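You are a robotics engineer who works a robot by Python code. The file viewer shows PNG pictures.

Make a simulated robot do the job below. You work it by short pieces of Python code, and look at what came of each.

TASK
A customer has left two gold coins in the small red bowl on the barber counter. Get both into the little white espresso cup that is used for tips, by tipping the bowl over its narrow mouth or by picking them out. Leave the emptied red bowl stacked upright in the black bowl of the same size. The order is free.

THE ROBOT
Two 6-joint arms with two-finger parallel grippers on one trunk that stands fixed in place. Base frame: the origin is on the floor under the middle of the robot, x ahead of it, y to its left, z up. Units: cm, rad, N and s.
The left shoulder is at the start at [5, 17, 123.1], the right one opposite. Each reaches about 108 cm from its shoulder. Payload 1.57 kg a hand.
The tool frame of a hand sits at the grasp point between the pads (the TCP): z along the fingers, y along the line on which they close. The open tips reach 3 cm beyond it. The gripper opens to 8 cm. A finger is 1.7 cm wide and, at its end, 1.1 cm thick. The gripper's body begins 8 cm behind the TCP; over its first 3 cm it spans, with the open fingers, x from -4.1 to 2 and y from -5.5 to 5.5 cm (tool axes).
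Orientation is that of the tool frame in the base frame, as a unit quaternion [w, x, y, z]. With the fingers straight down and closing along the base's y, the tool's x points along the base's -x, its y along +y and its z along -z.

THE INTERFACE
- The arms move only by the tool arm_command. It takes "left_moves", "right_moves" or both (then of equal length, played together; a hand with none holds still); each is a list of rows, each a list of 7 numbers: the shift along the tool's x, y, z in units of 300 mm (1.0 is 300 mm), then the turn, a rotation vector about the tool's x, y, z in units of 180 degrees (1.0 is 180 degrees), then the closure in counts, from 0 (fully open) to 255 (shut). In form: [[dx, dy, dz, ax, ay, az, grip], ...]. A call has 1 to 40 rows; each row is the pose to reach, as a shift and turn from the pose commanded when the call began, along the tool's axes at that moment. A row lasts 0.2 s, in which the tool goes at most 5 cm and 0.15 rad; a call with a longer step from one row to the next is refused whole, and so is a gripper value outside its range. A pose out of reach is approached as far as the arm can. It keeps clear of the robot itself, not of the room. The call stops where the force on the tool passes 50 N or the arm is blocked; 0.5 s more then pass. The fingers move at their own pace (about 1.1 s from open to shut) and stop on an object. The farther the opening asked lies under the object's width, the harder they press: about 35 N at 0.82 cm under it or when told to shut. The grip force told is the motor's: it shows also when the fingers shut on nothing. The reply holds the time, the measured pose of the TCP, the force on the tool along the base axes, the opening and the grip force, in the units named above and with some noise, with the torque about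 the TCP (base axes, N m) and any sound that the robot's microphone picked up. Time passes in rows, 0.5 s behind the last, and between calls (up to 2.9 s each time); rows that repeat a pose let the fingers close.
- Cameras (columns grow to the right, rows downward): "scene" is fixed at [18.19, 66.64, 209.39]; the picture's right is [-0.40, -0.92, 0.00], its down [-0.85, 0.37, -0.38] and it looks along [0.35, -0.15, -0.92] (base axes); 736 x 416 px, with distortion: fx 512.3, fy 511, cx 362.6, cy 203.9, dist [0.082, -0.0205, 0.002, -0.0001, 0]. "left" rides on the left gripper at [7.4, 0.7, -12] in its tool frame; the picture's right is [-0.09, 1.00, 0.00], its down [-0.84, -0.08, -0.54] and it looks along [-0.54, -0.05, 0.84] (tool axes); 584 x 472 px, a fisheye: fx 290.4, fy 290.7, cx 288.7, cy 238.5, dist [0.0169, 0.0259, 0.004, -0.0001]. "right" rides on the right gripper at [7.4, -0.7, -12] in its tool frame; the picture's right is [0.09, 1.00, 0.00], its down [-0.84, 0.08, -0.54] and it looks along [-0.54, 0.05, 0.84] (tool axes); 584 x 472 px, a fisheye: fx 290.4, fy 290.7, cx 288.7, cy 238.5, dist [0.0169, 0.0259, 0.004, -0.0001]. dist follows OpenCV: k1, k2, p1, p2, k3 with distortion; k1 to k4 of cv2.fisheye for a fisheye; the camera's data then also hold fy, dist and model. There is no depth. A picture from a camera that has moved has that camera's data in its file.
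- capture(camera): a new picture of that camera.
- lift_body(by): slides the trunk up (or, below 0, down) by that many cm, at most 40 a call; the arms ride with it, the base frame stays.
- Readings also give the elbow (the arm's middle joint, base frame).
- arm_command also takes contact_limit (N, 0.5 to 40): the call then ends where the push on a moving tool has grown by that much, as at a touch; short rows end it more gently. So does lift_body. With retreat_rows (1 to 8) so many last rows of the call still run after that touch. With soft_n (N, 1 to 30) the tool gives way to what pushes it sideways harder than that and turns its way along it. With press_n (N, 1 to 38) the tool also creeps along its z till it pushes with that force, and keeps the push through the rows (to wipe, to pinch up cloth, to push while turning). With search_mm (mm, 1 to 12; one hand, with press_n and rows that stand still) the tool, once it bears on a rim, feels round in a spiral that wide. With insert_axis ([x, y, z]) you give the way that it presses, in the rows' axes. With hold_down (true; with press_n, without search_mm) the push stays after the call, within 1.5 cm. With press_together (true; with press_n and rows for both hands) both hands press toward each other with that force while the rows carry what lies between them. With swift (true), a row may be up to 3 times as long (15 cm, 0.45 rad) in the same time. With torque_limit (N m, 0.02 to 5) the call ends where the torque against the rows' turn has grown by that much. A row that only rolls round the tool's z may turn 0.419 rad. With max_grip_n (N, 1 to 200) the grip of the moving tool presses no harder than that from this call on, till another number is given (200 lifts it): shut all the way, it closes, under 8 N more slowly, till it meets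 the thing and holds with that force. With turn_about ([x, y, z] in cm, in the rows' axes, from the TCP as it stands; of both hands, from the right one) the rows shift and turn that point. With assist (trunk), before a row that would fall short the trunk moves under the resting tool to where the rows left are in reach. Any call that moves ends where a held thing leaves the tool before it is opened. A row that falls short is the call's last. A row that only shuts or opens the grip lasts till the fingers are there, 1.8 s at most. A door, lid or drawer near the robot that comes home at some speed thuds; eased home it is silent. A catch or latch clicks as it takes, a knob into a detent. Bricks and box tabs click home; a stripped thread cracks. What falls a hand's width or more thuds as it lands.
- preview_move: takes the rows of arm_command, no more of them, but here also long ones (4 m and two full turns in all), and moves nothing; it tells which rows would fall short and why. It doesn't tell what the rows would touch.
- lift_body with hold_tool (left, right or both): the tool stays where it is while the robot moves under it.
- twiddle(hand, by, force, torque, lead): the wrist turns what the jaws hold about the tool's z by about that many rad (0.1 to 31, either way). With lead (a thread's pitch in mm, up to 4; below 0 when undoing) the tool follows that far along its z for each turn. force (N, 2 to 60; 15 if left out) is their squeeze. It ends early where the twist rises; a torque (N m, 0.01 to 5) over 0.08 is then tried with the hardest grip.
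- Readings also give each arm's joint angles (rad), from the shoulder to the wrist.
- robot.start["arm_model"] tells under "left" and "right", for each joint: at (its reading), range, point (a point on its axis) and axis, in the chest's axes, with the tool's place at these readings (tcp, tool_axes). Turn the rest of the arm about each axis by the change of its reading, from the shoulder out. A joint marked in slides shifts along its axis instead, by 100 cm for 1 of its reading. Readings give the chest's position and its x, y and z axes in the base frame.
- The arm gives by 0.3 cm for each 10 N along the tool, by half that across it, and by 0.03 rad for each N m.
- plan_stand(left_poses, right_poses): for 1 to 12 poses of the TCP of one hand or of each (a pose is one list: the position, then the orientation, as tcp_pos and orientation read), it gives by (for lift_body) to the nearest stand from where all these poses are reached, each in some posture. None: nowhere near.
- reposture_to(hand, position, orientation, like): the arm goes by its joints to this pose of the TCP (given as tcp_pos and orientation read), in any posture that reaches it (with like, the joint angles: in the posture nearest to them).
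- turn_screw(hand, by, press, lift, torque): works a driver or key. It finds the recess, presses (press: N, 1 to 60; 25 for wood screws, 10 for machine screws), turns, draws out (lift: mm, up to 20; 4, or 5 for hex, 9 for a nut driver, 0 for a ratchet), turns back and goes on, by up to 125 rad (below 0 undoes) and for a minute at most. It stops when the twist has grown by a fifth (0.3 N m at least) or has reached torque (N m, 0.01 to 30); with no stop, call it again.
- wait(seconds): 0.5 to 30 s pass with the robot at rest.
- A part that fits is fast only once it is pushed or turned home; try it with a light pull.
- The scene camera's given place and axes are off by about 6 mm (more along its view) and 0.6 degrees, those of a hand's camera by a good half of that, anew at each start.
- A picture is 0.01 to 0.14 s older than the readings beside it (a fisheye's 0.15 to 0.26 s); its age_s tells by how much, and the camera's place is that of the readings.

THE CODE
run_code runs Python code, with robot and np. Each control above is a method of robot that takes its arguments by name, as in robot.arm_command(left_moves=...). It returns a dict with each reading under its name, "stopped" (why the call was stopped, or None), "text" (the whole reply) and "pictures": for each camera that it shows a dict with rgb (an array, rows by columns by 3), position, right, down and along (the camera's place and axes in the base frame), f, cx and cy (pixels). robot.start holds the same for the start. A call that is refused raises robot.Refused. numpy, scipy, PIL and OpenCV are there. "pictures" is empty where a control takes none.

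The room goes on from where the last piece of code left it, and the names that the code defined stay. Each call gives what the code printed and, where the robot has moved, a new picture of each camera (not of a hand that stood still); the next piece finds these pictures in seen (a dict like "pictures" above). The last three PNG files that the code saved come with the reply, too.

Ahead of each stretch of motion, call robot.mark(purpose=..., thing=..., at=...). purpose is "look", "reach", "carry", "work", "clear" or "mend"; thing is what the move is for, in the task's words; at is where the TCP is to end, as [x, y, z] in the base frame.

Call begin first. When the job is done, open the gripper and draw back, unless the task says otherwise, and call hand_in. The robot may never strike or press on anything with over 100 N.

Request:
begin()

```text
The code runs in /workdir/runs/start0.
time_s: 0.0
left_tcp_pos: [79.3, 17.0, 100.86]
left_orientation: [0.0, 0.0, 1.0, 0.001]
left_contact_force: [0.2, 0.1, -0.5]
left_moment: [0.0, -0.01, 0.03]
left_grip_width: 8.02
left_grasp_force: 0.0
left_joint angles: [0.0, 0.0, 0.155, 0.187, 0.0, -1.571, 0.0]
left_elbow: [69.41, 17.27, 123.09]
right_tcp_pos: [79.37, -16.93, 100.92]
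right_orientation: [-0.001, 0.0, 1.0, 0.0]
right_contact_force: [-0.4, 0.4, 0.4]
right_moment: [-0.04, 0.0, 0.03]
right_grip_width: 8.0
right_grasp_force: 0.1
right_joint angles: [0.0, 0.0, 0.154, 0.188, 0.0, -1.571, 0.0]
right_elbow: [69.51, -17.05, 123.28]
trunk travel left (down, up): [-73.6, 23.4]
chest position: [0.15, 0.09, 122.93]
chest axes: [[1.0, 0.0, -0.0009], [0.0, 1.0, 0.0], [0.0009, 0.0, 1.0]]
at 0 s; pictures: scene, right, left
```

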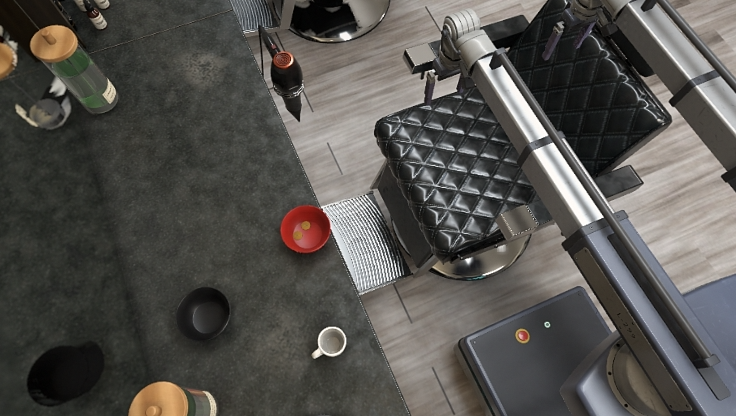

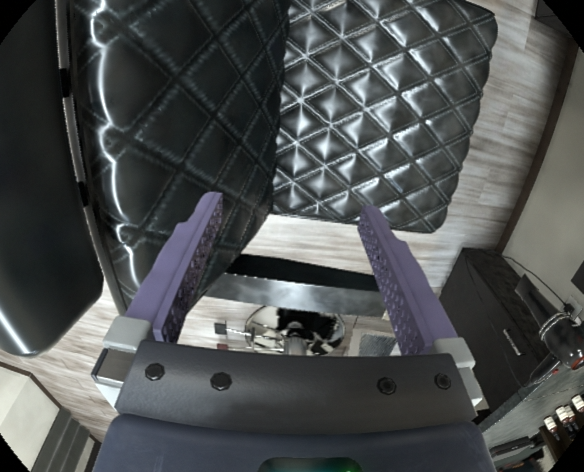

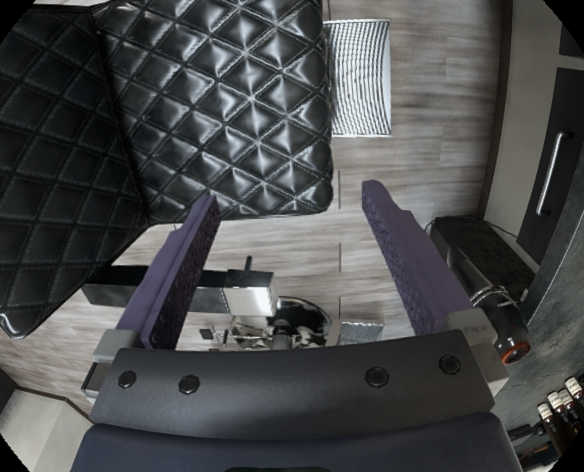

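```python
import json, pprint
from PIL import Image
S=robot.start
for k,v in S.items():
    if k not in('pictures','text'): print(k); pprint.pprint(v,width=160)
for c,p in S['pictures'].items():
    print(c,{k:v for k,v in p.items() if k!='rgb'})
im=Image.fromarray(S['pictures']['scene']['rgb'])
im.resize((1472,832),Image.LANCZOS).save('s.png')
im.crop((160,180,400,400)).resize((1200,1100),Image.BICUBIC).save('s2.png')
print([m for m in dir(robot) if not m.startswith('_')])
```

```text
stopped
None
time_s
0.0
left_tcp_pos
[79.3, 17.0, 100.86]
left_orientation
[0.0, 0.0, 1.0, 0.001]
left_contact_force
[0.2, 0.1, -0.5]
left_moment
[0.0, -0.01, 0.03]
left_grip_width
8.02
left_grasp_force
0.0
left_joint angles
[0.0, 0.0, 0.155, 0.187, 0.0, -1.571, 0.0]
left_elbow
[69.41, 17.27, 123.09]
right_tcp_pos
[79.37, -16.93, 100.92]
right_orientation
[-0.001, 0.0, 1.0, 0.0]
right_contact_force
[-0.4, 0.4, 0.4]
right_moment
[-0.04, 0.0, 0.03]
right_grip_width
8.0
right_grasp_force
0.1
right_joint angles
[0.0, 0.0, 0.154, 0.188, 0.0, -1.571, 0.0]
right_elbow
[69.51, -17.05, 123.28]
trunk travel left (down, up)
[-73.6, 23.4]
chest position
[0.15, 0.09, 122.93]
chest axes
[[1.0, 0.0, -0.0009], [0.0, 1.0, 0.0], [0.0009, 0.0, 1.0]]
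arm_model
{'left': {'at': [0.0, 0.0, 0.15499, 0.18762, 0.0, -1.5708, 0.0],
          'axis': [[-0.0009, 0.0, 1.0],
                   [0.0, 0.0, 0.0],
                   [1.0, 0.0, 0.0009],
                   [1.0, 0.0, 0.0009],
                   [-1.0, 0.0, -0.0009],
                   [0.0, -1.0, -0.0001],
                   [-0.0009, -0.0001, 1.0]],
          'point': [[4.9, 17.0, -10.93],
                    [4.89, 17.0, 0.07],
                    [48.39, 17.0, 0.11],
                    [69.14, 17.0, 0.13],
                    [69.14, 17.0, 0.13],
                    [79.14, 17.0, 0.14],
                    [79.15, 17.0, -6.36]],
          'range': [[-1.8675, 1.8675], [0.0, 0.0], [0.0, 0.24435], [0.0, 0.24435], [-2.86234, 2.86234], [-2.00713, 2.00713], [-3.00197, 3.00197]],
          'slides': [False, False, True, True, False, False, False],
          'tcp': [79.16, 17.0, -21.86],
          'tool_axes': [[-1.0, 0.0, -0.0009], [0.0, 1.0, 0.0001], [0.0009, 0.0001, -1.0]]},
 'right': {'at': [0.0, 0.0, 0.15324, 0.18919, 0.0, -1.5708, 0.00017],
           'axis': [[0.0009, 0.0, -1.0],
                    [0.0, 0.0, 0.0],
                    [1.0, 0.0, 0.0009],
                    [1.0, 0.0, 0.0009],
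                    [1.0, 0.0, 0.0009],
                    [0.0, -1.0, 0.0001],
                    [0.0009, -0.0001, -1.0]],
           'point': [[4.9, -17.0, -10.93],
                     [4.89, -17.0, 0.07],
                     [48.22, -17.0, 0.11],
                     [69.14, -17.0, 0.13],
                     [69.14, -17.0, 0.13],
                     [79.14, -17.0, 0.14],
                     [79.15, -17.0, -6.36]],
           'range': [[-1.8675, 1.8675], [0.0, 0.0], [0.0, 0.24435], [0.0, 0.24435], [-2.86234, 2.86234], [-2.00713, 2.00713], [-3.00197, 3.00197]],
           'slides': [False, False, True, True, False, False, False],
           'tcp': [79.16, -17.0, -21.86],
           'tool_axes': [[-1.0, 0.0001, -0.0009], [0.0001, 1.0, -0.0001], [0.0009, -0.0001, -1.0]]}}
scene {'position': array([ 18.19,  66.64, 209.39]), 'right': array([-0.3969, -0.9179,  0.    ]), 'down': array([-0.8482,  0.3668, -0.3821]), 'along': array([ 0.3507, -0.1516, -0.9241]), 'f': 512.3, 'cx': 362.6, 'cy': 203.9, 'fy': 511.0, 'dist': array([ 0.082 , -0.0205,  0.002 , -0.0001,  0.    ]), 'model': 'radial', 'age_s': 0.068}
right {'position': array([ 72.06, -17.7 , 113.  ]), 'right': array([-0.0925,  0.9958,  0.    ]), 'down': array([0.8366, 0.0777, 0.5422]), 'along': array([ 0.5399,  0.0502, -0.8402]), 'f': 290.4, 'cx': 288.7, 'cy': 238.5, 'fy': 290.7, 'dist': array([ 0.0169,  0.0259,  0.004 , -0.0001]), 'model': 'fisheye', 'age_s': 0.182}
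left {'position': array([ 71.88,  17.78, 112.87]), 'right': array([9.170e-02, 9.958e-01, 6.000e-04]), 'down': array([ 0.8364, -0.0773,  0.5425]), 'along': array([ 0.5403, -0.0493, -0.84  ]), 'f': 290.4, 'cx': 288.7, 'cy': 238.5, 'fy': 290.7, 'dist': array([ 0.0169,  0.0259,  0.004 , -0.0001]), 'model': 'fisheye', 'age_s': 0.18}
['Refused', 'start']
at 0 s; pictures: s.png, s2.png
```

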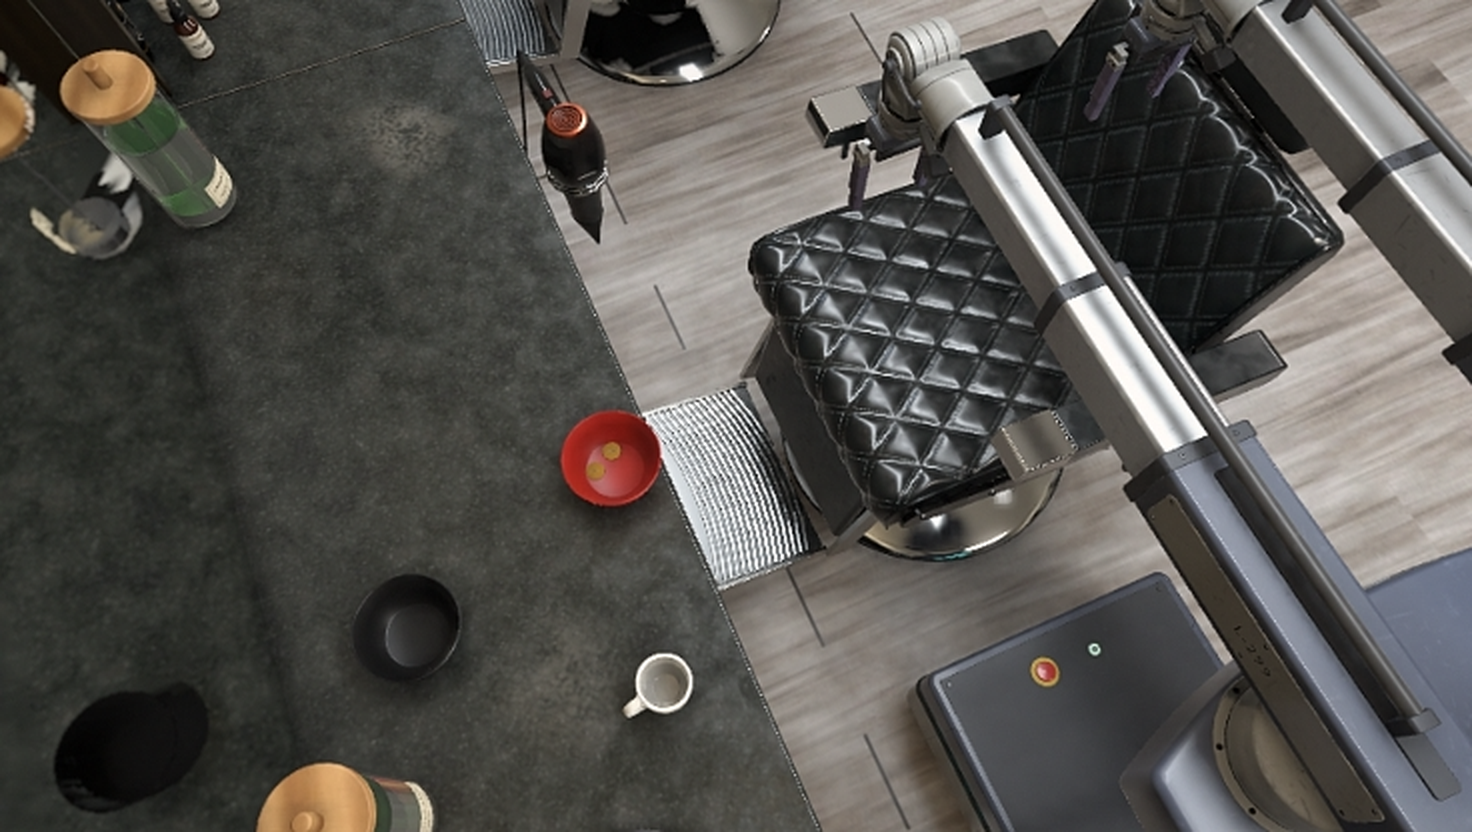

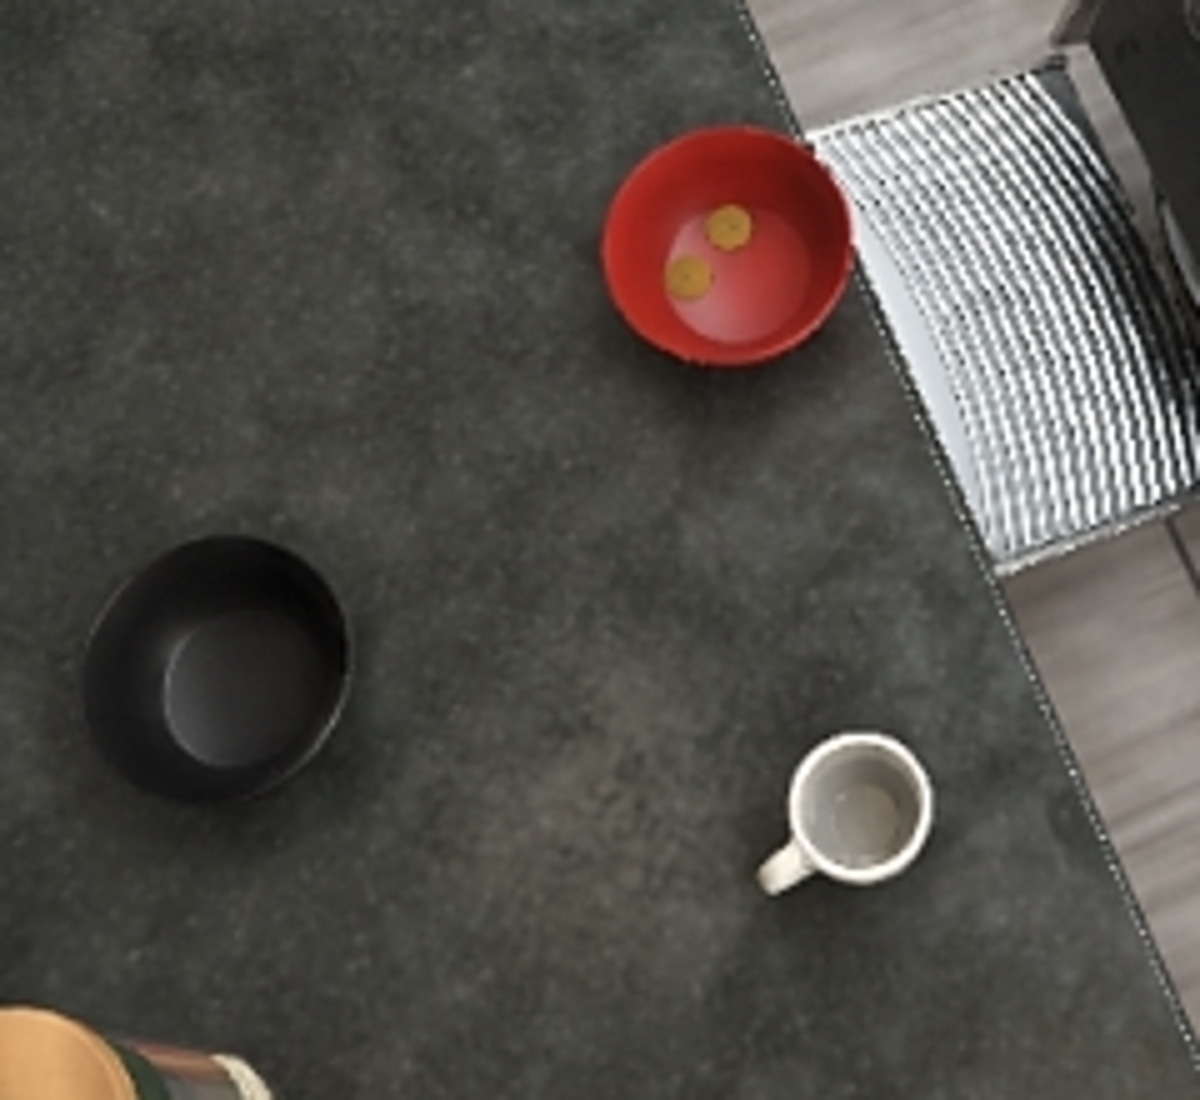

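```python
import cv2
from scipy.spatial.transform import Rotation as Rot, Slerp
np.set_printoptions(precision=3,suppress=True,linewidth=160)
def Kof(p): return np.array([[p['f'],0,p['cx']],[0,p['fy'],p['cy']],[0,0,1.]])
def Rof(p):
    M=np.array([p['right'],p['down'],p['along']],float).T
    u,s,vt=np.linalg.svd(M); return u@vt
def rays(p,uv):
    uv=np.array(uv,float).reshape(-1,1,2)
    if p['model']=='fisheye': n=cv2.fisheye.undistortPoints(uv,Kof(p),np.array(p['dist'],float))
    else: n=cv2.undistortPoints(uv,Kof(p),np.array(p['dist'],float))
    n=n.reshape(-1,2); d=np.c_[n,np.ones(len(n))]@Rof(p).T
    return d/np.linalg.norm(d,axis=1)[:,None]
def onz(p,uv,z):
    d=rays(p,uv); o=np.array(p['position'],float)
    return o+d*((z-o[2])/d[:,2])[:,None]
def proj(p,P):
    P=np.array(P,float).reshape(-1,3); c=(P-np.array(p['position']))@Rof(p)
    if p['model']=='fisheye':
        r=np.hypot(c[:,0],c[:,1]); th=np.arctan2(r,c[:,2]); k=p['dist']
        td=th*(1+k[0]*th**2+k[1]*th**4+k[2]*th**6+k[3]*th**8); s=td/np.maximum(r,1e-9)
        return np.c_[p['f']*c[:,0]*s+p['cx'],p['fy']*c[:,1]*s+p['cy']]
    uv,_=cv2.projectPoints(c,np.zeros(3),np.zeros(3),Kof(p),np.array(p['dist'],float)); return uv.reshape(-1,2)
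def tri(lst):
    A=np.zeros((3,3));b=np.zeros(3)
    for p,uv in lst:
        d=rays(p,uv)[0];M=np.eye(3)-np.outer(d,d);A+=M;b+=M@np.array(p['position'])
    X=np.linalg.solve(A,b); return X,[proj(p,X)[0]-uv for p,uv in lst]
def crop(p,box,s,name,gamma=1.0):
    a=p['rgb'] if isinstance(p,dict) else p
    a=(255*(a/255.)**gamma).astype(np.uint8)
    Image.fromarray(a).crop(box).resize(((box[2]-box[0])*s,(box[3]-box[1])*s),Image.BICUBIC).save(name)
P0=S['pictures']; sc0=P0['scene']
crop(P0['left'],(400,180,584,472),4,'a.png',0.6)
crop(P0['right'],(400,220,584,472),4,'b.png',0.6)
crop(sc0,(0,0,340,160),4,'c.png',0.6)
print(tri([(sc0,(283,59.5)),(P0['left'],(516,352))]))
```

```text
(array([110.191,  50.802,  93.031]), [array([-0.124,  1.977]), array([-1.016,  3.098])])
at 0 s; pictures: a.png, b.png, c.png
```

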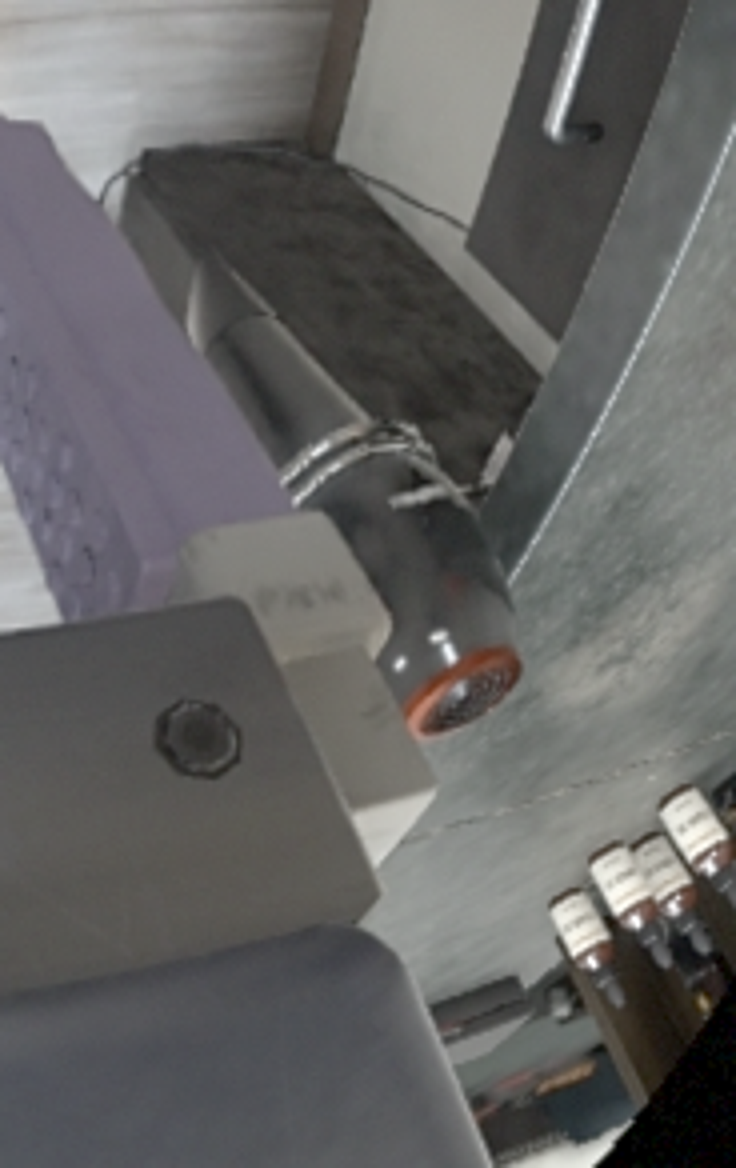

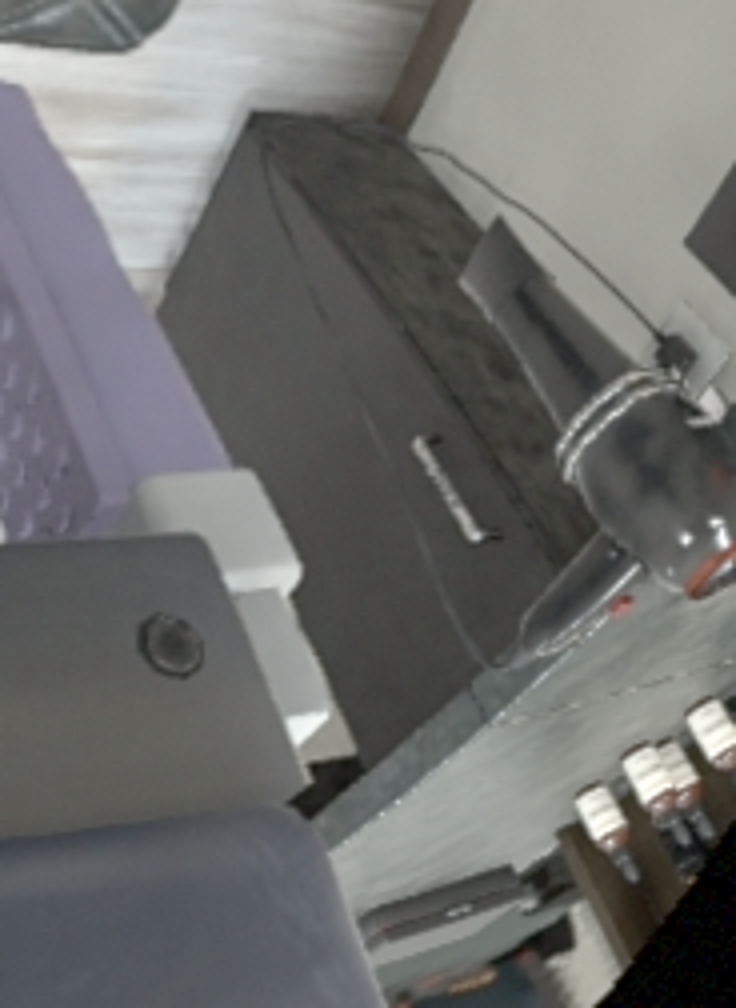

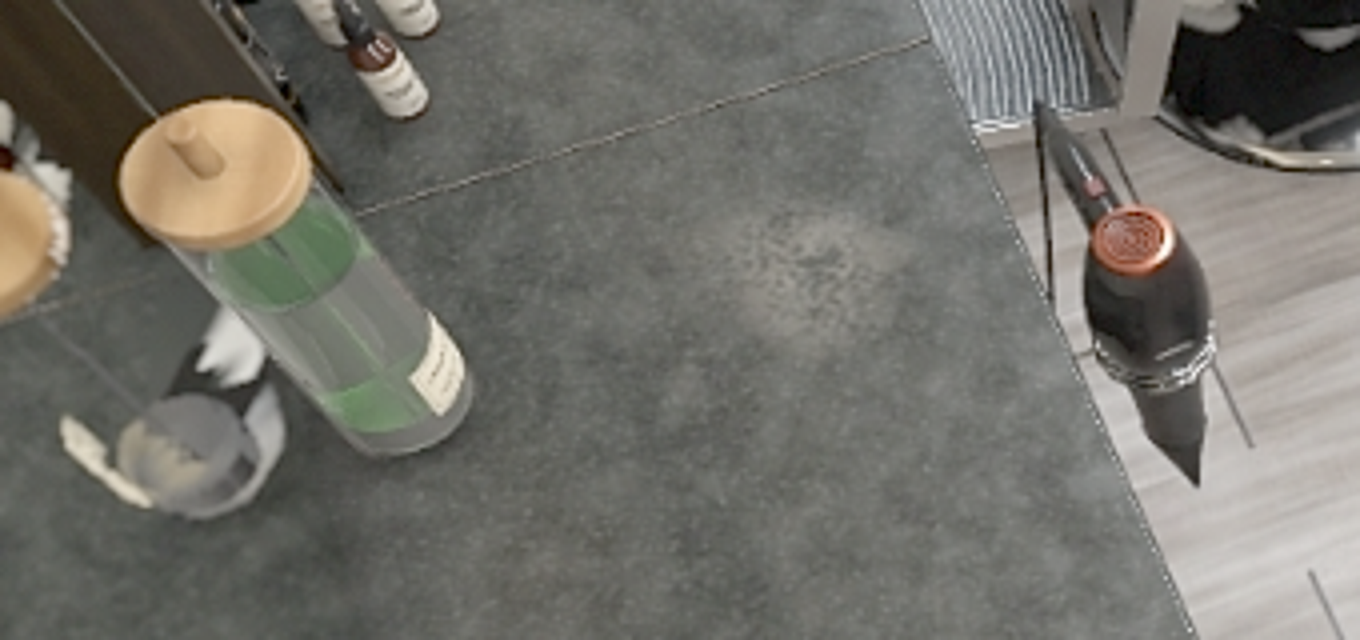

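```python
L0=P0['left'];R0=P0['right']
e_sc=[(930/4,42/4),(1195/4,635/4),(160+745/5,180+10/5),(160+1195/5,180+1060/5)]
e_l=[(400+512/4,180+582/4),(400+640/4,180+345/4),(400+732/4,180+135/4)]
e_r=[(400+400/4,220+803/4),(400+495/4,220+722/4),(400+335/4,220+852/4)]
for z in (80,84,86,88,90,92):
    print(z,onz(sc0,np.array(e_sc)-.5,z)[:,:2].round(1).tolist(),onz(L0,np.array(e_l)-.5,z)[:,:2].round(1).tolist(),onz(R0,np.array(e_r)-.5,z)[:,:2].round(1).tolist())
print(tri([(sc0,(400/4,102/4)),(L0,(400+568/4,180+897/4)),(R0,(400+593/4,220+790/4))]))
def c5(u,v): return (160+u/5-.5,180+v/5-.5)
for z in (84,88,92):
    print(z,'red',onz(sc0,[c5(728,245),c5(602,250),c5(854,240)],z).round(1).tolist())
    print('   black',onz(sc0,[c5(218,668),c5(82,690),c5(353,650)],z).round(1).tolist())
    print('   cup',onz(sc0,[c5(861,808),c5(790,808),c5(933,808)],z).round(1).tolist())
    print('   coins',onz(sc0,[c5(729,228),c5(688,276),c5(705,228),c5(753,228)],z).round(1).tolist())
```

```text
80 [[145.4, 57.0], [87.4, 56.6], [79.5, 56.5], [20.1, 56.6]] [[122.2, 69.5], [104.5, 69.3], [92.5, 69.2]] [[176.3, 81.8], [158.5, 81.0], [189.3, 81.8]]
84 [[141.5, 57.3], [85.3, 56.9], [77.6, 56.8], [20.1, 56.9]] [[116.1, 63.2], [100.5, 63.0], [90.0, 63.0]] [[163.7, 69.8], [148.0, 69.0], [175.0, 69.7]]
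86 [[139.5, 57.4], [84.2, 57.0], [76.6, 57.0], [20.0, 57.1]] [[113.1, 60.1], [98.5, 59.9], [88.7, 59.8]] [[157.4, 63.7], [142.8, 63.1], [167.9, 63.7]]
88 [[137.6, 57.6], [83.1, 57.2], [75.7, 57.2], [20.0, 57.2]] [[110.0, 56.9], [96.6, 56.8], [87.5, 56.7]] [[151.0, 57.7], [137.6, 57.1], [160.8, 57.7]]
90 [[135.6, 57.7], [82.1, 57.4], [74.7, 57.3], [20.0, 57.4]] [[106.9, 53.8], [94.6, 53.6], [86.2, 53.6]] [[144.7, 51.7], [132.3, 51.1], [153.7, 51.6]]
92 [[133.6, 57.9], [81.0, 57.5], [73.8, 57.5], [19.9, 57.6]] [[103.9, 50.6], [92.6, 50.5], [85.0, 50.4]] [[138.4, 45.6], [127.1, 45.1], [146.6, 45.6]]
(array([156.197,  92.482,  87.128]), [array([  0.088, -24.23 ]), array([ 1.935, -7.712]), array([ 5.555, -9.958])])
84 red [[65.3, 62.5, 84.0], [67.7, 68.6, 84.0], [63.0, 56.4, 84.0]]
   black [[54.9, 92.6, 84.0], [56.5, 98.8, 84.0], [53.1, 86.5, 84.0]]
   cup [[36.3, 66.8, 84.0], [37.7, 69.9, 84.0], [35.0, 63.6, 84.0]]
   coins [[66.2, 62.1, 84.0], [64.6, 65.0, 84.0], [66.7, 63.3, 84.0], [65.7, 61.0, 84.0]]
88 red [[63.8, 62.6, 88.0], [66.1, 68.5, 88.0], [61.6, 56.7, 88.0]]
   black [[53.7, 91.8, 88.0], [55.3, 97.7, 88.0], [52.0, 85.8, 88.0]]
   cup [[35.8, 66.8, 88.0], [37.1, 69.7, 88.0], [34.4, 63.7, 88.0]]
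   coins [[64.7, 62.3, 88.0], [63.1, 65.0, 88.0], [65.2, 63.4, 88.0], [64.2, 61.2, 88.0]]
92 red [[62.3, 62.8, 92.0], [64.5, 68.4, 92.0], [60.1, 57.1, 92.0]]
   black [[52.5, 91.0, 92.0], [54.0, 96.7, 92.0], [50.9, 85.2, 92.0]]
   cup [[35.2, 66.8, 92.0], [36.4, 69.6, 92.0], [33.9, 63.8, 92.0]]
   coins [[63.1, 62.4, 92.0], [61.6, 65.1, 92.0], [63.6, 63.5, 92.0], [62.7, 61.3, 92.0]]
at 0 s; pictures: none, as the robot has not moved
```

```python
def q2R(q): return Rot.from_quat([q[1],q[2],q[3],q[0]]).as_matrix()
def R2q(R):
    q=Rot.from_matrix(R).as_quat(); return [q[3],q[0],q[1],q[2]]
def rows_from(p0,R0_,poses):
    out=[]
    for p,R,g in poses:
        d=R0_.T@(np.array(p)-p0)/30.; rv=Rot.from_matrix(R0_.T@R).as_rotvec()/np.pi
        out.append([float(x) for x in (*d,*rv,g)])
    return out
for dz in (3,8,20,-10):
    r=robot.preview_move(left_moves=[[0,0,dz/30,0,0,0,0]])
    print(dz,r['text'])
print(r.keys())
crop(sc0,(380,0,736,300),4,'a.png',0.6)
crop(R0,(0,0,584,472),2,'b.png',0.6)
crop(L0,(0,0,584,472),2,'c.png',0.6)
```

```text
3 left hand would fall short: row 1 (row 1: the arm can't take that pose from this posture; short by 2.9 cm and 0.0 rad; no clear posture reaches the last pose from here; with assist the robot looks for a place from which the rows are in reach)
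8 left hand would fall short: row 1 (row 1: the arm can't take that pose from this posture; short by 7.9 cm and 0.0 rad; no clear posture reaches the last pose from here; with assist the robot looks for a place from which the rows are in reach)
20 left hand would fall short: row 1 (row 1: the arm can't take that pose from this posture; short by 19.9 cm and 0.0 rad; the last pose is in reach with the trunk moved by -20.0 cm; with assist the robot looks for a place from which the rows are in reach)
-10 left hand would fall short: row 1 (row 1: the arm can't take that pose from this posture; short by 10.1 cm and 0.0 rad; the last pose is in reach with the trunk moved by 10.0 cm; with assist the robot looks for a place from which the rows are in reach)
dict_keys(['stopped', 'text', 'left hand would fall short', 'pictures'])
at 0 s; pictures: scene, a.png, b.png, c.png
```

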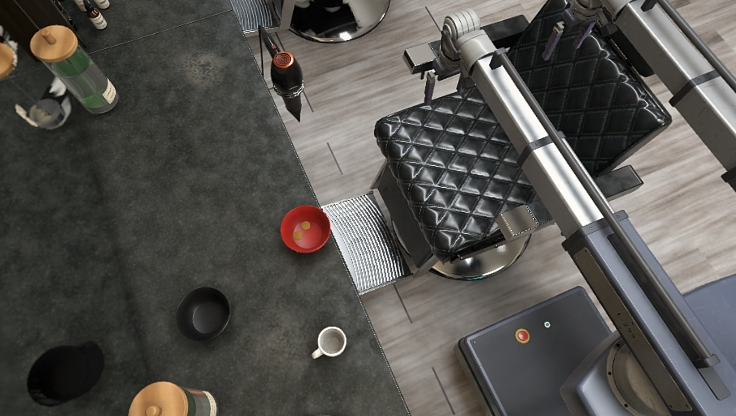

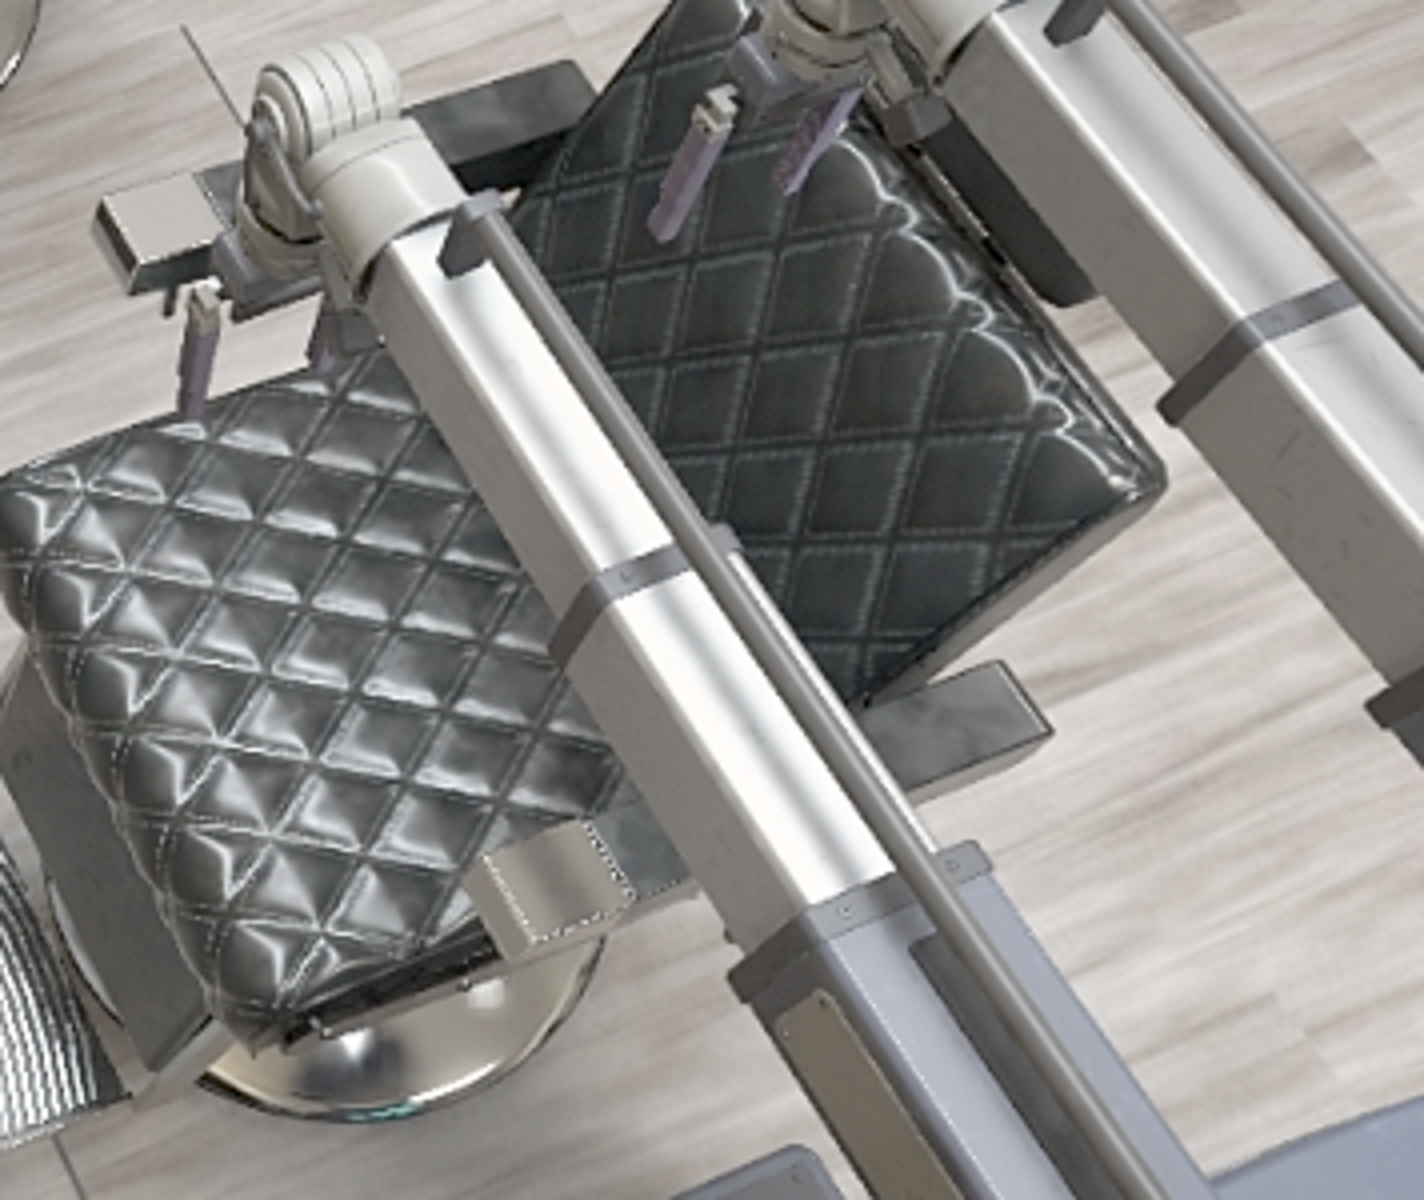

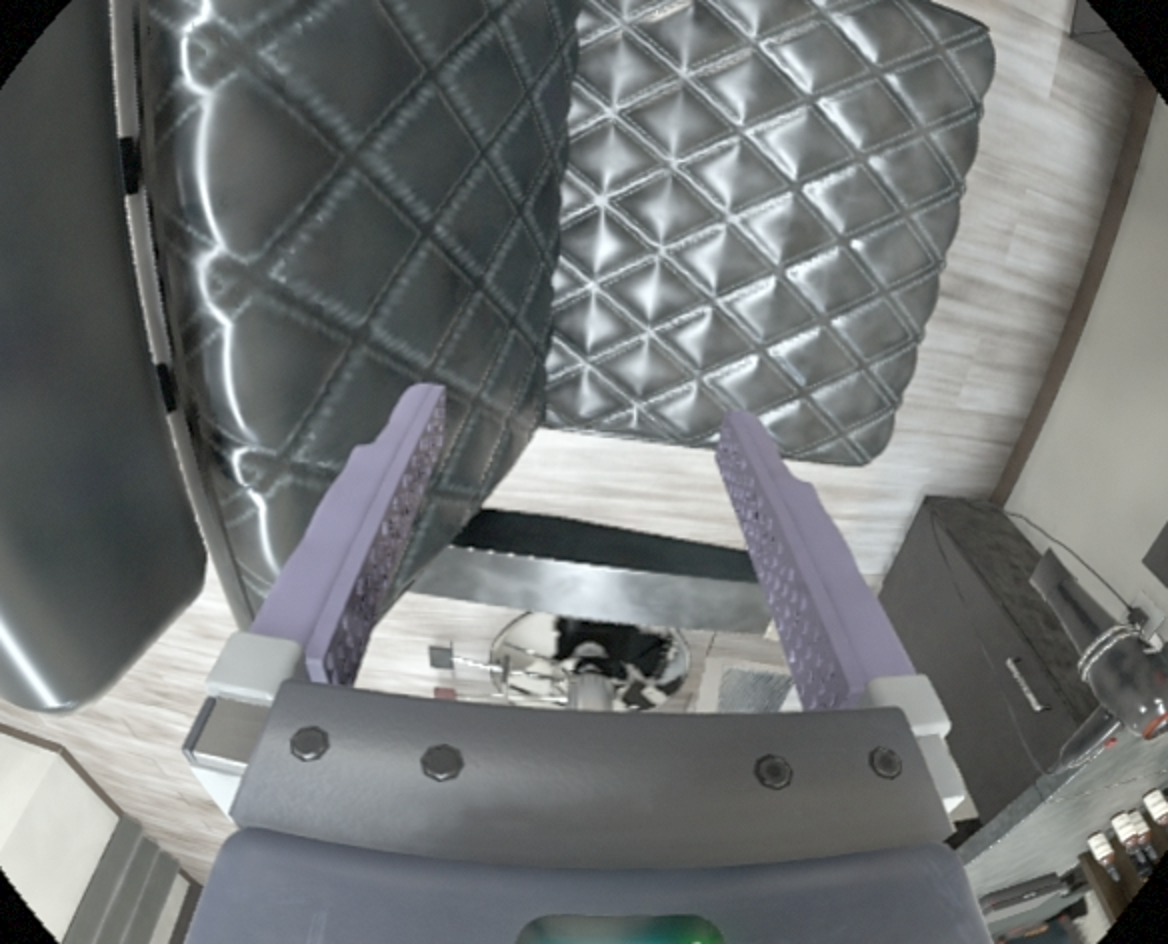

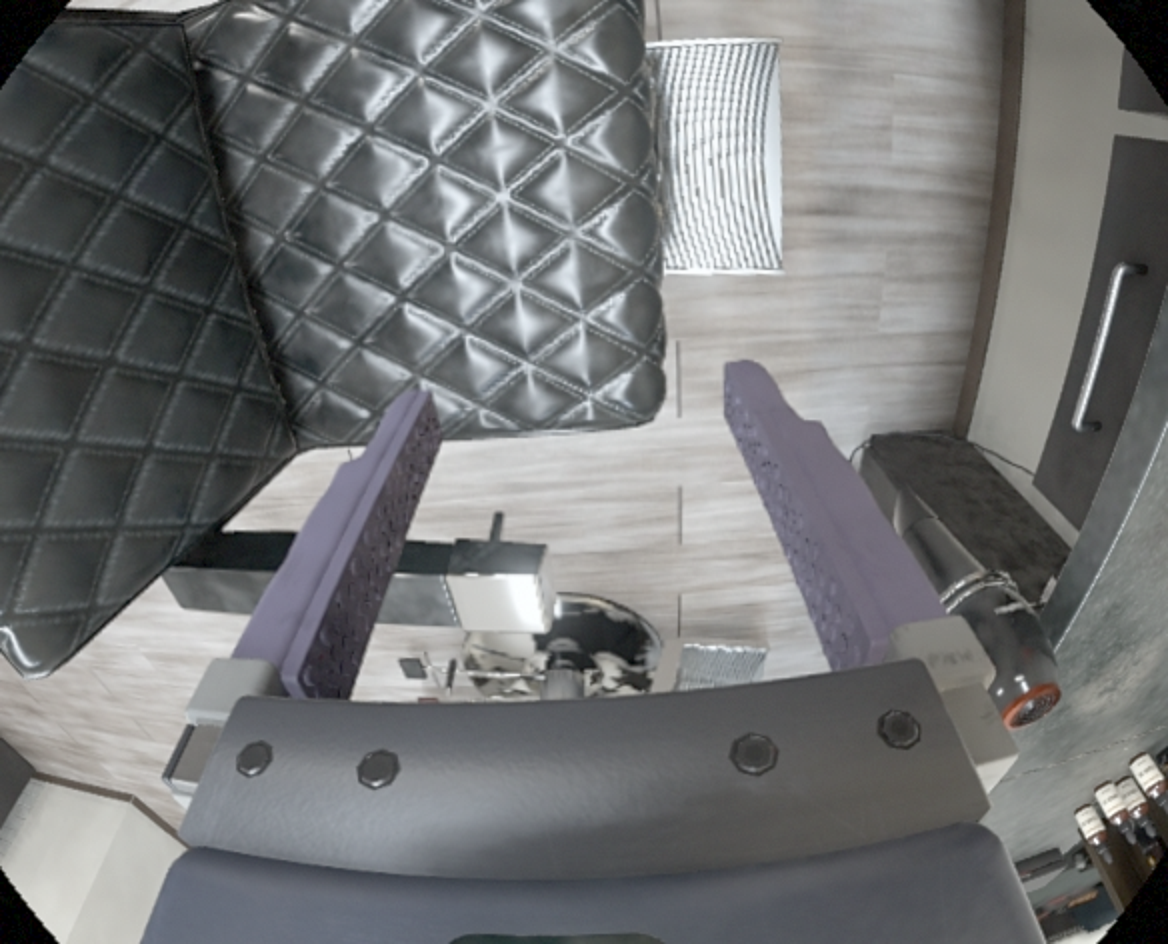

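```python
for dz in (1,3,8,20,-10):
    r=robot.preview_move(left_moves=[[0,0,dz/30,0,0,0,0]],right_moves=[[0,0,dz/30,0,0,0,0]])
    print(dz,r['text'])
for dz in (0.3,0.6,1,2):
    r=robot.preview_move(left_moves=[[0,0,dz/30,0,0,0,0]])
    print(dz,r['text'])
# backrest far top corner
print(tri([(L0,(18,338)),(R0,(128,318))]))
for z in (90,95,100,105,110,115):
    print(z,'backrest near top corner',onz(sc0,[(380+1160/4,480/4)],z).round(1),'headrest',onz(sc0,[(380+1065/4,305/4)],z).round(1),'R cam',onz(R0,[(85,150),(100,290),(35,355)],z).round(1).tolist())
print('armrest',tri([(sc0,(380+102/4,197/4)),(L0,(274,315))]))
print(onz(sc0,[(380+1000/4,662/4),(380+1052/4,730/4),(380+487/4,860/4),(380+535/4,937/4)],72))
```

```text
1 left hand would fall short: row 1 (row 1: the arm can't take that pose from this posture; short by 1.0 cm and 0.0 rad; no clear posture reaches the last pose from here; with assist the robot looks for a place from which the rows are in reach)
right hand would fall short: row 1 (row 1: the arm can't take that pose from this posture; short by 1.0 cm and 0.0 rad; no clear posture reaches the last pose from here; with assist the robot looks for a place from which the rows are in reach)
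3 left hand would fall short: row 1 (row 1: the arm can't take that pose from this posture; short by 2.9 cm and 0.0 rad; no clear posture reaches the last pose from here; with assist the robot looks for a place from which the rows are in reach)
right hand would fall short: row 1 (row 1: the arm can't take that pose from this posture; short by 2.9 cm and 0.0 rad; no clear posture reaches the last pose from here; with assist the robot looks for a place from which the rows are in reach)
8 left hand would fall short: row 1 (row 1: the arm can't take that pose from this posture; short by 7.9 cm and 0.0 rad; no clear posture reaches the last pose from here; with assist the robot looks for a place from which the rows are in reach)
right hand would fall short: row 1 (row 1: the arm can't take that pose from this posture; short by 7.9 cm and 0.0 rad; no clear posture reaches the last pose from here; with assist the robot looks for a place from which the rows are in reach)
20 left hand would fall short: row 1 (row 1: the arm can't take that pose from this posture; short by 19.9 cm and 0.0 rad; the last pose is in reach with the trunk moved by -20.0 cm; with assist the robot looks for a place from which the rows are in reach)
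right hand would fall short: row 1 (row 1: the arm can't take that pose from this posture; short by 19.9 cm and 0.0 rad; the last pose is in reach with the trunk moved by -20.0 cm; with assist the robot looks for a place from which the rows are in reach)
-10 left hand would fall short: row 1 (row 1: the arm can't take that pose from this posture; short by 10.1 cm and 0.0 rad; the last pose is in reach with the trunk moved by 10.0 cm; with assist the robot looks for a place from which the rows are in reach)
right hand would fall short: row 1 (row 1: the arm can't take that pose from this posture; short by 10.1 cm and 0.0 rad; the last pose is in reach with the trunk moved by 10.0 cm; with assist the robot looks for a place from which the rows are in reach)
0.3 every row is in reach
0.6 left hand would fall short: row 1 (row 1: the arm can't take that pose from this posture; short by 0.6 cm and 0.0 rad; no clear posture reaches the last pose from here; with assist the robot looks for a place from which the rows are in reach)
1 left hand would fall short: row 1 (row 1: the arm can't take that pose from this posture; short by 1.0 cm and 0.0 rad; no clear posture reaches the last pose from here; with assist the robot looks for a place from which the rows are in reach)
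2 left hand would fall short: row 1 (row 1: the arm can't take that pose from this posture; short by 2.0 cm and 0.0 rad; no clear posture reaches the last pose from here; with assist the robot looks for a place from which the rows are in reach)
(array([103.678, -37.547,  89.479]), [array([ 0.088, -5.109]), array([-0.432,  6.931])])
90 backrest near top corner [[ 53.5 -36.7  90. ]] headrest [[ 67.6 -39.3  90. ]] R cam [[78.9, -36.0, 90.0], [96.8, -39.4, 90.0], [119.8, -65.3, 90.0]]
95 backrest near top corner [[ 52.  -32.4  95. ]] headrest [[ 65.5 -34.8  95. ]] R cam [[77.4, -32.1, 95.0], [91.4, -34.7, 95.0], [109.4, -54.9, 95.0]]
100 backrest near top corner [[ 50.5 -28.1 100. ]] headrest [[ 63.4 -30.4 100. ]] R cam [[75.9, -28.1, 100.0], [86.0, -30.0, 100.0], [99.0, -44.6, 100.0]]
105 backrest near top corner [[ 49.  -23.8 105. ]] headrest [[ 61.4 -26.  105. ]] R cam [[74.4, -24.1, 105.0], [80.7, -25.2, 105.0], [88.7, -34.2, 105.0]]
110 backrest near top corner [[ 47.6 -19.4 110. ]] headrest [[ 59.3 -21.5 110. ]] R cam [[72.9, -20.1, 110.0], [75.3, -20.5, 110.0], [78.3, -23.9, 110.0]]
115 backrest near top corner [[ 46.1 -15.1 115. ]] headrest [[ 57.2 -17.1 115. ]] R cam [[71.5, -16.1, 115.0], [69.9, -15.8, 115.0], [67.9, -13.6, 115.0]]
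armrest (array([112.25 ,  11.185,  76.266]), [array([-0.343,  0.661]), array([-0.78,  0.91])])
[[ 50.482 -32.827  72.   ]
 [ 44.409 -32.986  72.   ]
 [ 51.399   8.932  72.   ]
 [ 44.983   8.741  72.   ]]
at 0 s; pictures: scene
```

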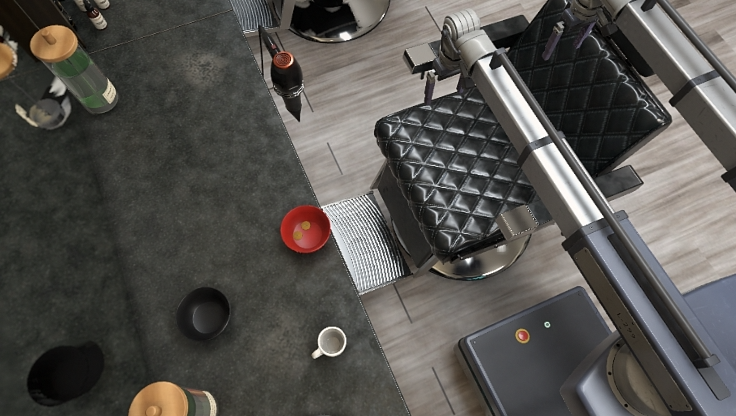

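```python
LW=22.0
last=dict(S)
def upd(r):
    global last
    if 'left_tcp_pos' in r: last=r
    return r
def pose(h='left'): return np.array(last[h+'_tcp_pos'],float),q2R(last[h+'_orientation'])
RD=np.diag([-1.,1,-1])
def Rz(deg): return Rot.from_euler('z',deg,degrees=True).as_matrix()
def ease(n):
    t=np.arange(1,n+1)/n; return 0.35*t+0.65*(3*t**2-2*t**3)
def plan(p0,R0_,xy,R1,g0,g1,step=4.3,astep=0.13,n=None):
    w0=p0-LW*R0_[:,2]; w1=np.array([xy[0]-LW*R1[0,2],xy[1]-LW*R1[1,2],w0[2]])
    ang=np.linalg.norm(Rot.from_matrix(R0_.T@R1).as_rotvec())
    d=max(np.linalg.norm(w1+LW*R1[:,2]-p0),np.linalg.norm(w1-w0)*0.8)
    if n is None: n=max(2,int(np.ceil(1.33*max(d/step,ang/astep))))
    sl=Slerp([0,1],Rot.from_matrix([R0_,R1])); out=[]
    for s in ease(n):
        s=min(s,1.0); R=sl(s).as_matrix()
        p=np.r_[p0[:2]+(np.array(xy[:2])-p0[:2])*s, w0[2]+LW*R[2,2]]
        out.append((p,R,round(g0+(g1-g0)*s)))
    return out
def show(r):
    for k in ('stopped','time_s','left_tcp_pos','left_orientation','left_contact_force','left_moment','left_grip_width','left_grasp_force','left_joint angles','right_tcp_pos','right_contact_force','chest position'):
        print(k,r.get(k))
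    for k in r:
        if k not in S and k!='pictures': print(k,r[k])
def gw(w): return int(round(255*(1-w/8.)))
p,R=pose(); pr,Rr=pose('right')
pl=plan(p,R,(67,53),Rz(-10)@RD,0,gw(4.0))
prr=plan(pr,Rr,(78.5,-6),Rz(8.5)@RD,0,0,n=len(pl))
lm=rows_from(p,R,pl); rm=rows_from(pr,Rr,prr)
pv=robot.preview_move(left_moves=lm,right_moves=rm); print(len(lm),pv['text'])
if 'every row' in pv['text']:
    robot.mark(purpose='reach',thing='gold coins in the red bowl',at=[67,53,100.9])
    r=upd(robot.arm_command(left_moves=lm,right_moves=rm)); show(r)
```

```text
12 every row is in reach
stopped None
time_s 2.9
left_tcp_pos [70.41, 43.86, 100.95]
left_orientation [0.001, 0.064, 0.998, -0.001]
left_contact_force [0.1, -0.1, 0.4]
left_moment [0.01, 0.01, -0.04]
left_grip_width 4.73
left_grasp_force 0.1
left_joint angles [0.389, 0.0, 0.138, 0.168, 0.0, -1.567, -0.517]
right_tcp_pos [78.7, -8.21, 101.01]
right_contact_force [-0.9, -0.7, -0.5]
chest position [0.1, 0.11, 122.95]
left hand out of reach, approached as far as the arm can row 9 (row 9: the arm can't take that pose from this posture; short by 2.5 cm and 0.017 rad)
left joints allow a turn about the tool's z of [2.443, -3.491]
right joints allow a turn about the tool's z of [2.967, -2.967]
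at 3 s; pictures: scene, right, left
```

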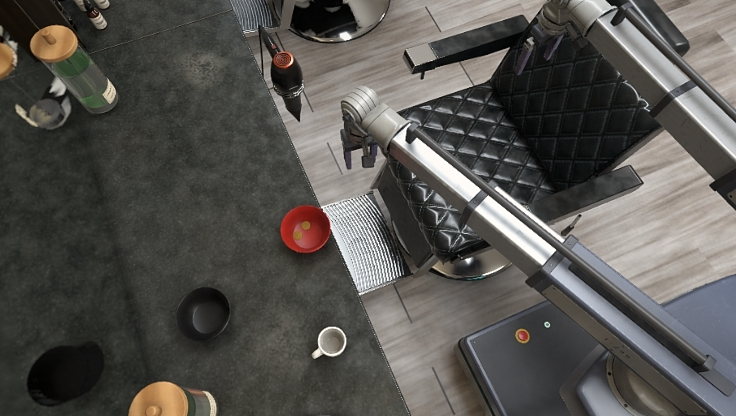

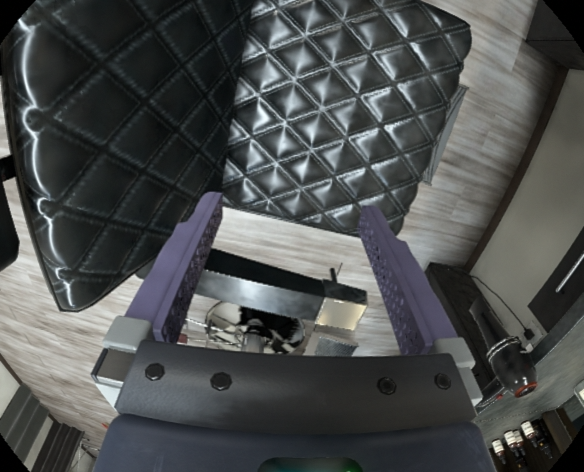

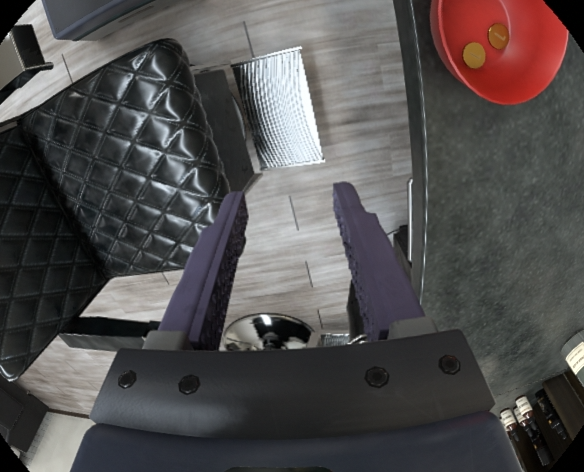

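```python
print(r['text'])
V1=seen['left']; sc1=seen['scene']
print(tri([(sc0,c5(729,228)),(V1,(474,55))]),tri([(sc0,c5(688,276)),(V1,(498,37))]))
crop(V1,(420,0,584,120),7,'a.png',0.8)
p,R=pose()
for xy in ((67,53),(64.5,62.3),(35,66.8),(53,85)):
    pl=plan(p,R,xy,Rz(-10)@RD,gw(4.7),gw(4.0))
    print(xy,len(pl),robot.preview_move(left_moves=rows_from(p,R,pl))['text'])
```

```text
time_s: 2.9
left_tcp_pos: [70.41, 43.86, 100.95]
left_orientation: [0.001, 0.064, 0.998, -0.001]
left_contact_force: [0.1, -0.1, 0.4]
left_moment: [0.01, 0.01, -0.04]
left_grip_width: 4.73
left_grasp_force: 0.1
left_joint angles: [0.389, 0.0, 0.138, 0.168, 0.0, -1.567, -0.517]
left_elbow: [61.03, 40.14, 123.2]
left hand out of reach, approached as far as the arm can: row 9 (row 9: the arm can't take that pose from this posture; short by 2.5 cm and 0.017 rad)
right_tcp_pos: [78.7, -8.21, 101.01]
right_orientation: [0.001, -0.06, 0.998, -0.002]
right_contact_force: [-0.9, -0.7, -0.5]
right_moment: [0.0, 0.0, 0.03]
right_grip_width: 8.0
right_grasp_force: 0.1
right_joint angles: [-0.119, 0.0, 0.154, 0.188, -0.003, -1.569, -0.002]
right_elbow: [68.42, -9.52, 122.9]
left joints allow a turn about the tool's z of: [2.443, -3.491]
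right joints allow a turn about the tool's z of: [2.967, -2.967]
trunk travel left (down, up): [-73.6, 23.4]
chest position: [0.1, 0.11, 122.95]
chest axes: [[1.0, 0.0001, -0.0008], [-0.0001, 1.0, -0.0005], [0.0008, 0.0005, 1.0]]
(array([63.983, 62.087, 88.636]), [array([1.369, 1.245]), array([3.014, 4.43 ])]) (array([62.419, 64.846, 88.599]), [array([1.43 , 1.281]), array([3.043, 4.504])])
(67, 53) 4 left hand would fall short: row 3, 4 (row 3: the arm can't take that pose from this posture; short by 3.1 cm and 0.017 rad; no clear posture reaches the last pose from here; with assist the robot looks for a place from which the rows are in reach)
(64.5, 62.3) 6 left hand would fall short: row 3, 4, 5, 6 (row 3: the arm can't take that pose from this posture; short by 4.2 cm and 0.017 rad; no clear posture reaches the last pose from here; with assist the robot looks for a place from which the rows are in reach)
(35, 66.8) 14 left hand would fall short: row 3, 4, 5, 6, 7, 8, 9, 10, 11, 12, 13, 14 (row 3: the arm can't take that pose from this posture; short by 1.0 cm and 0.0 rad; no clear posture reaches the last pose from here; with assist the robot looks for a place from which the rows are in reach)
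(53, 85) 14 left hand would fall short: row 3, 4, 5, 6, 7, 8, 9, 10, 11, 12, 13, 14 (row 3: the arm can't take that pose from this posture; short by 1.0 cm and 0.0 rad; no clear posture reaches the last pose from here; with assist the robot looks for a place from which the rows are in reach)
at 3 s; pictures: scene, a.png
```

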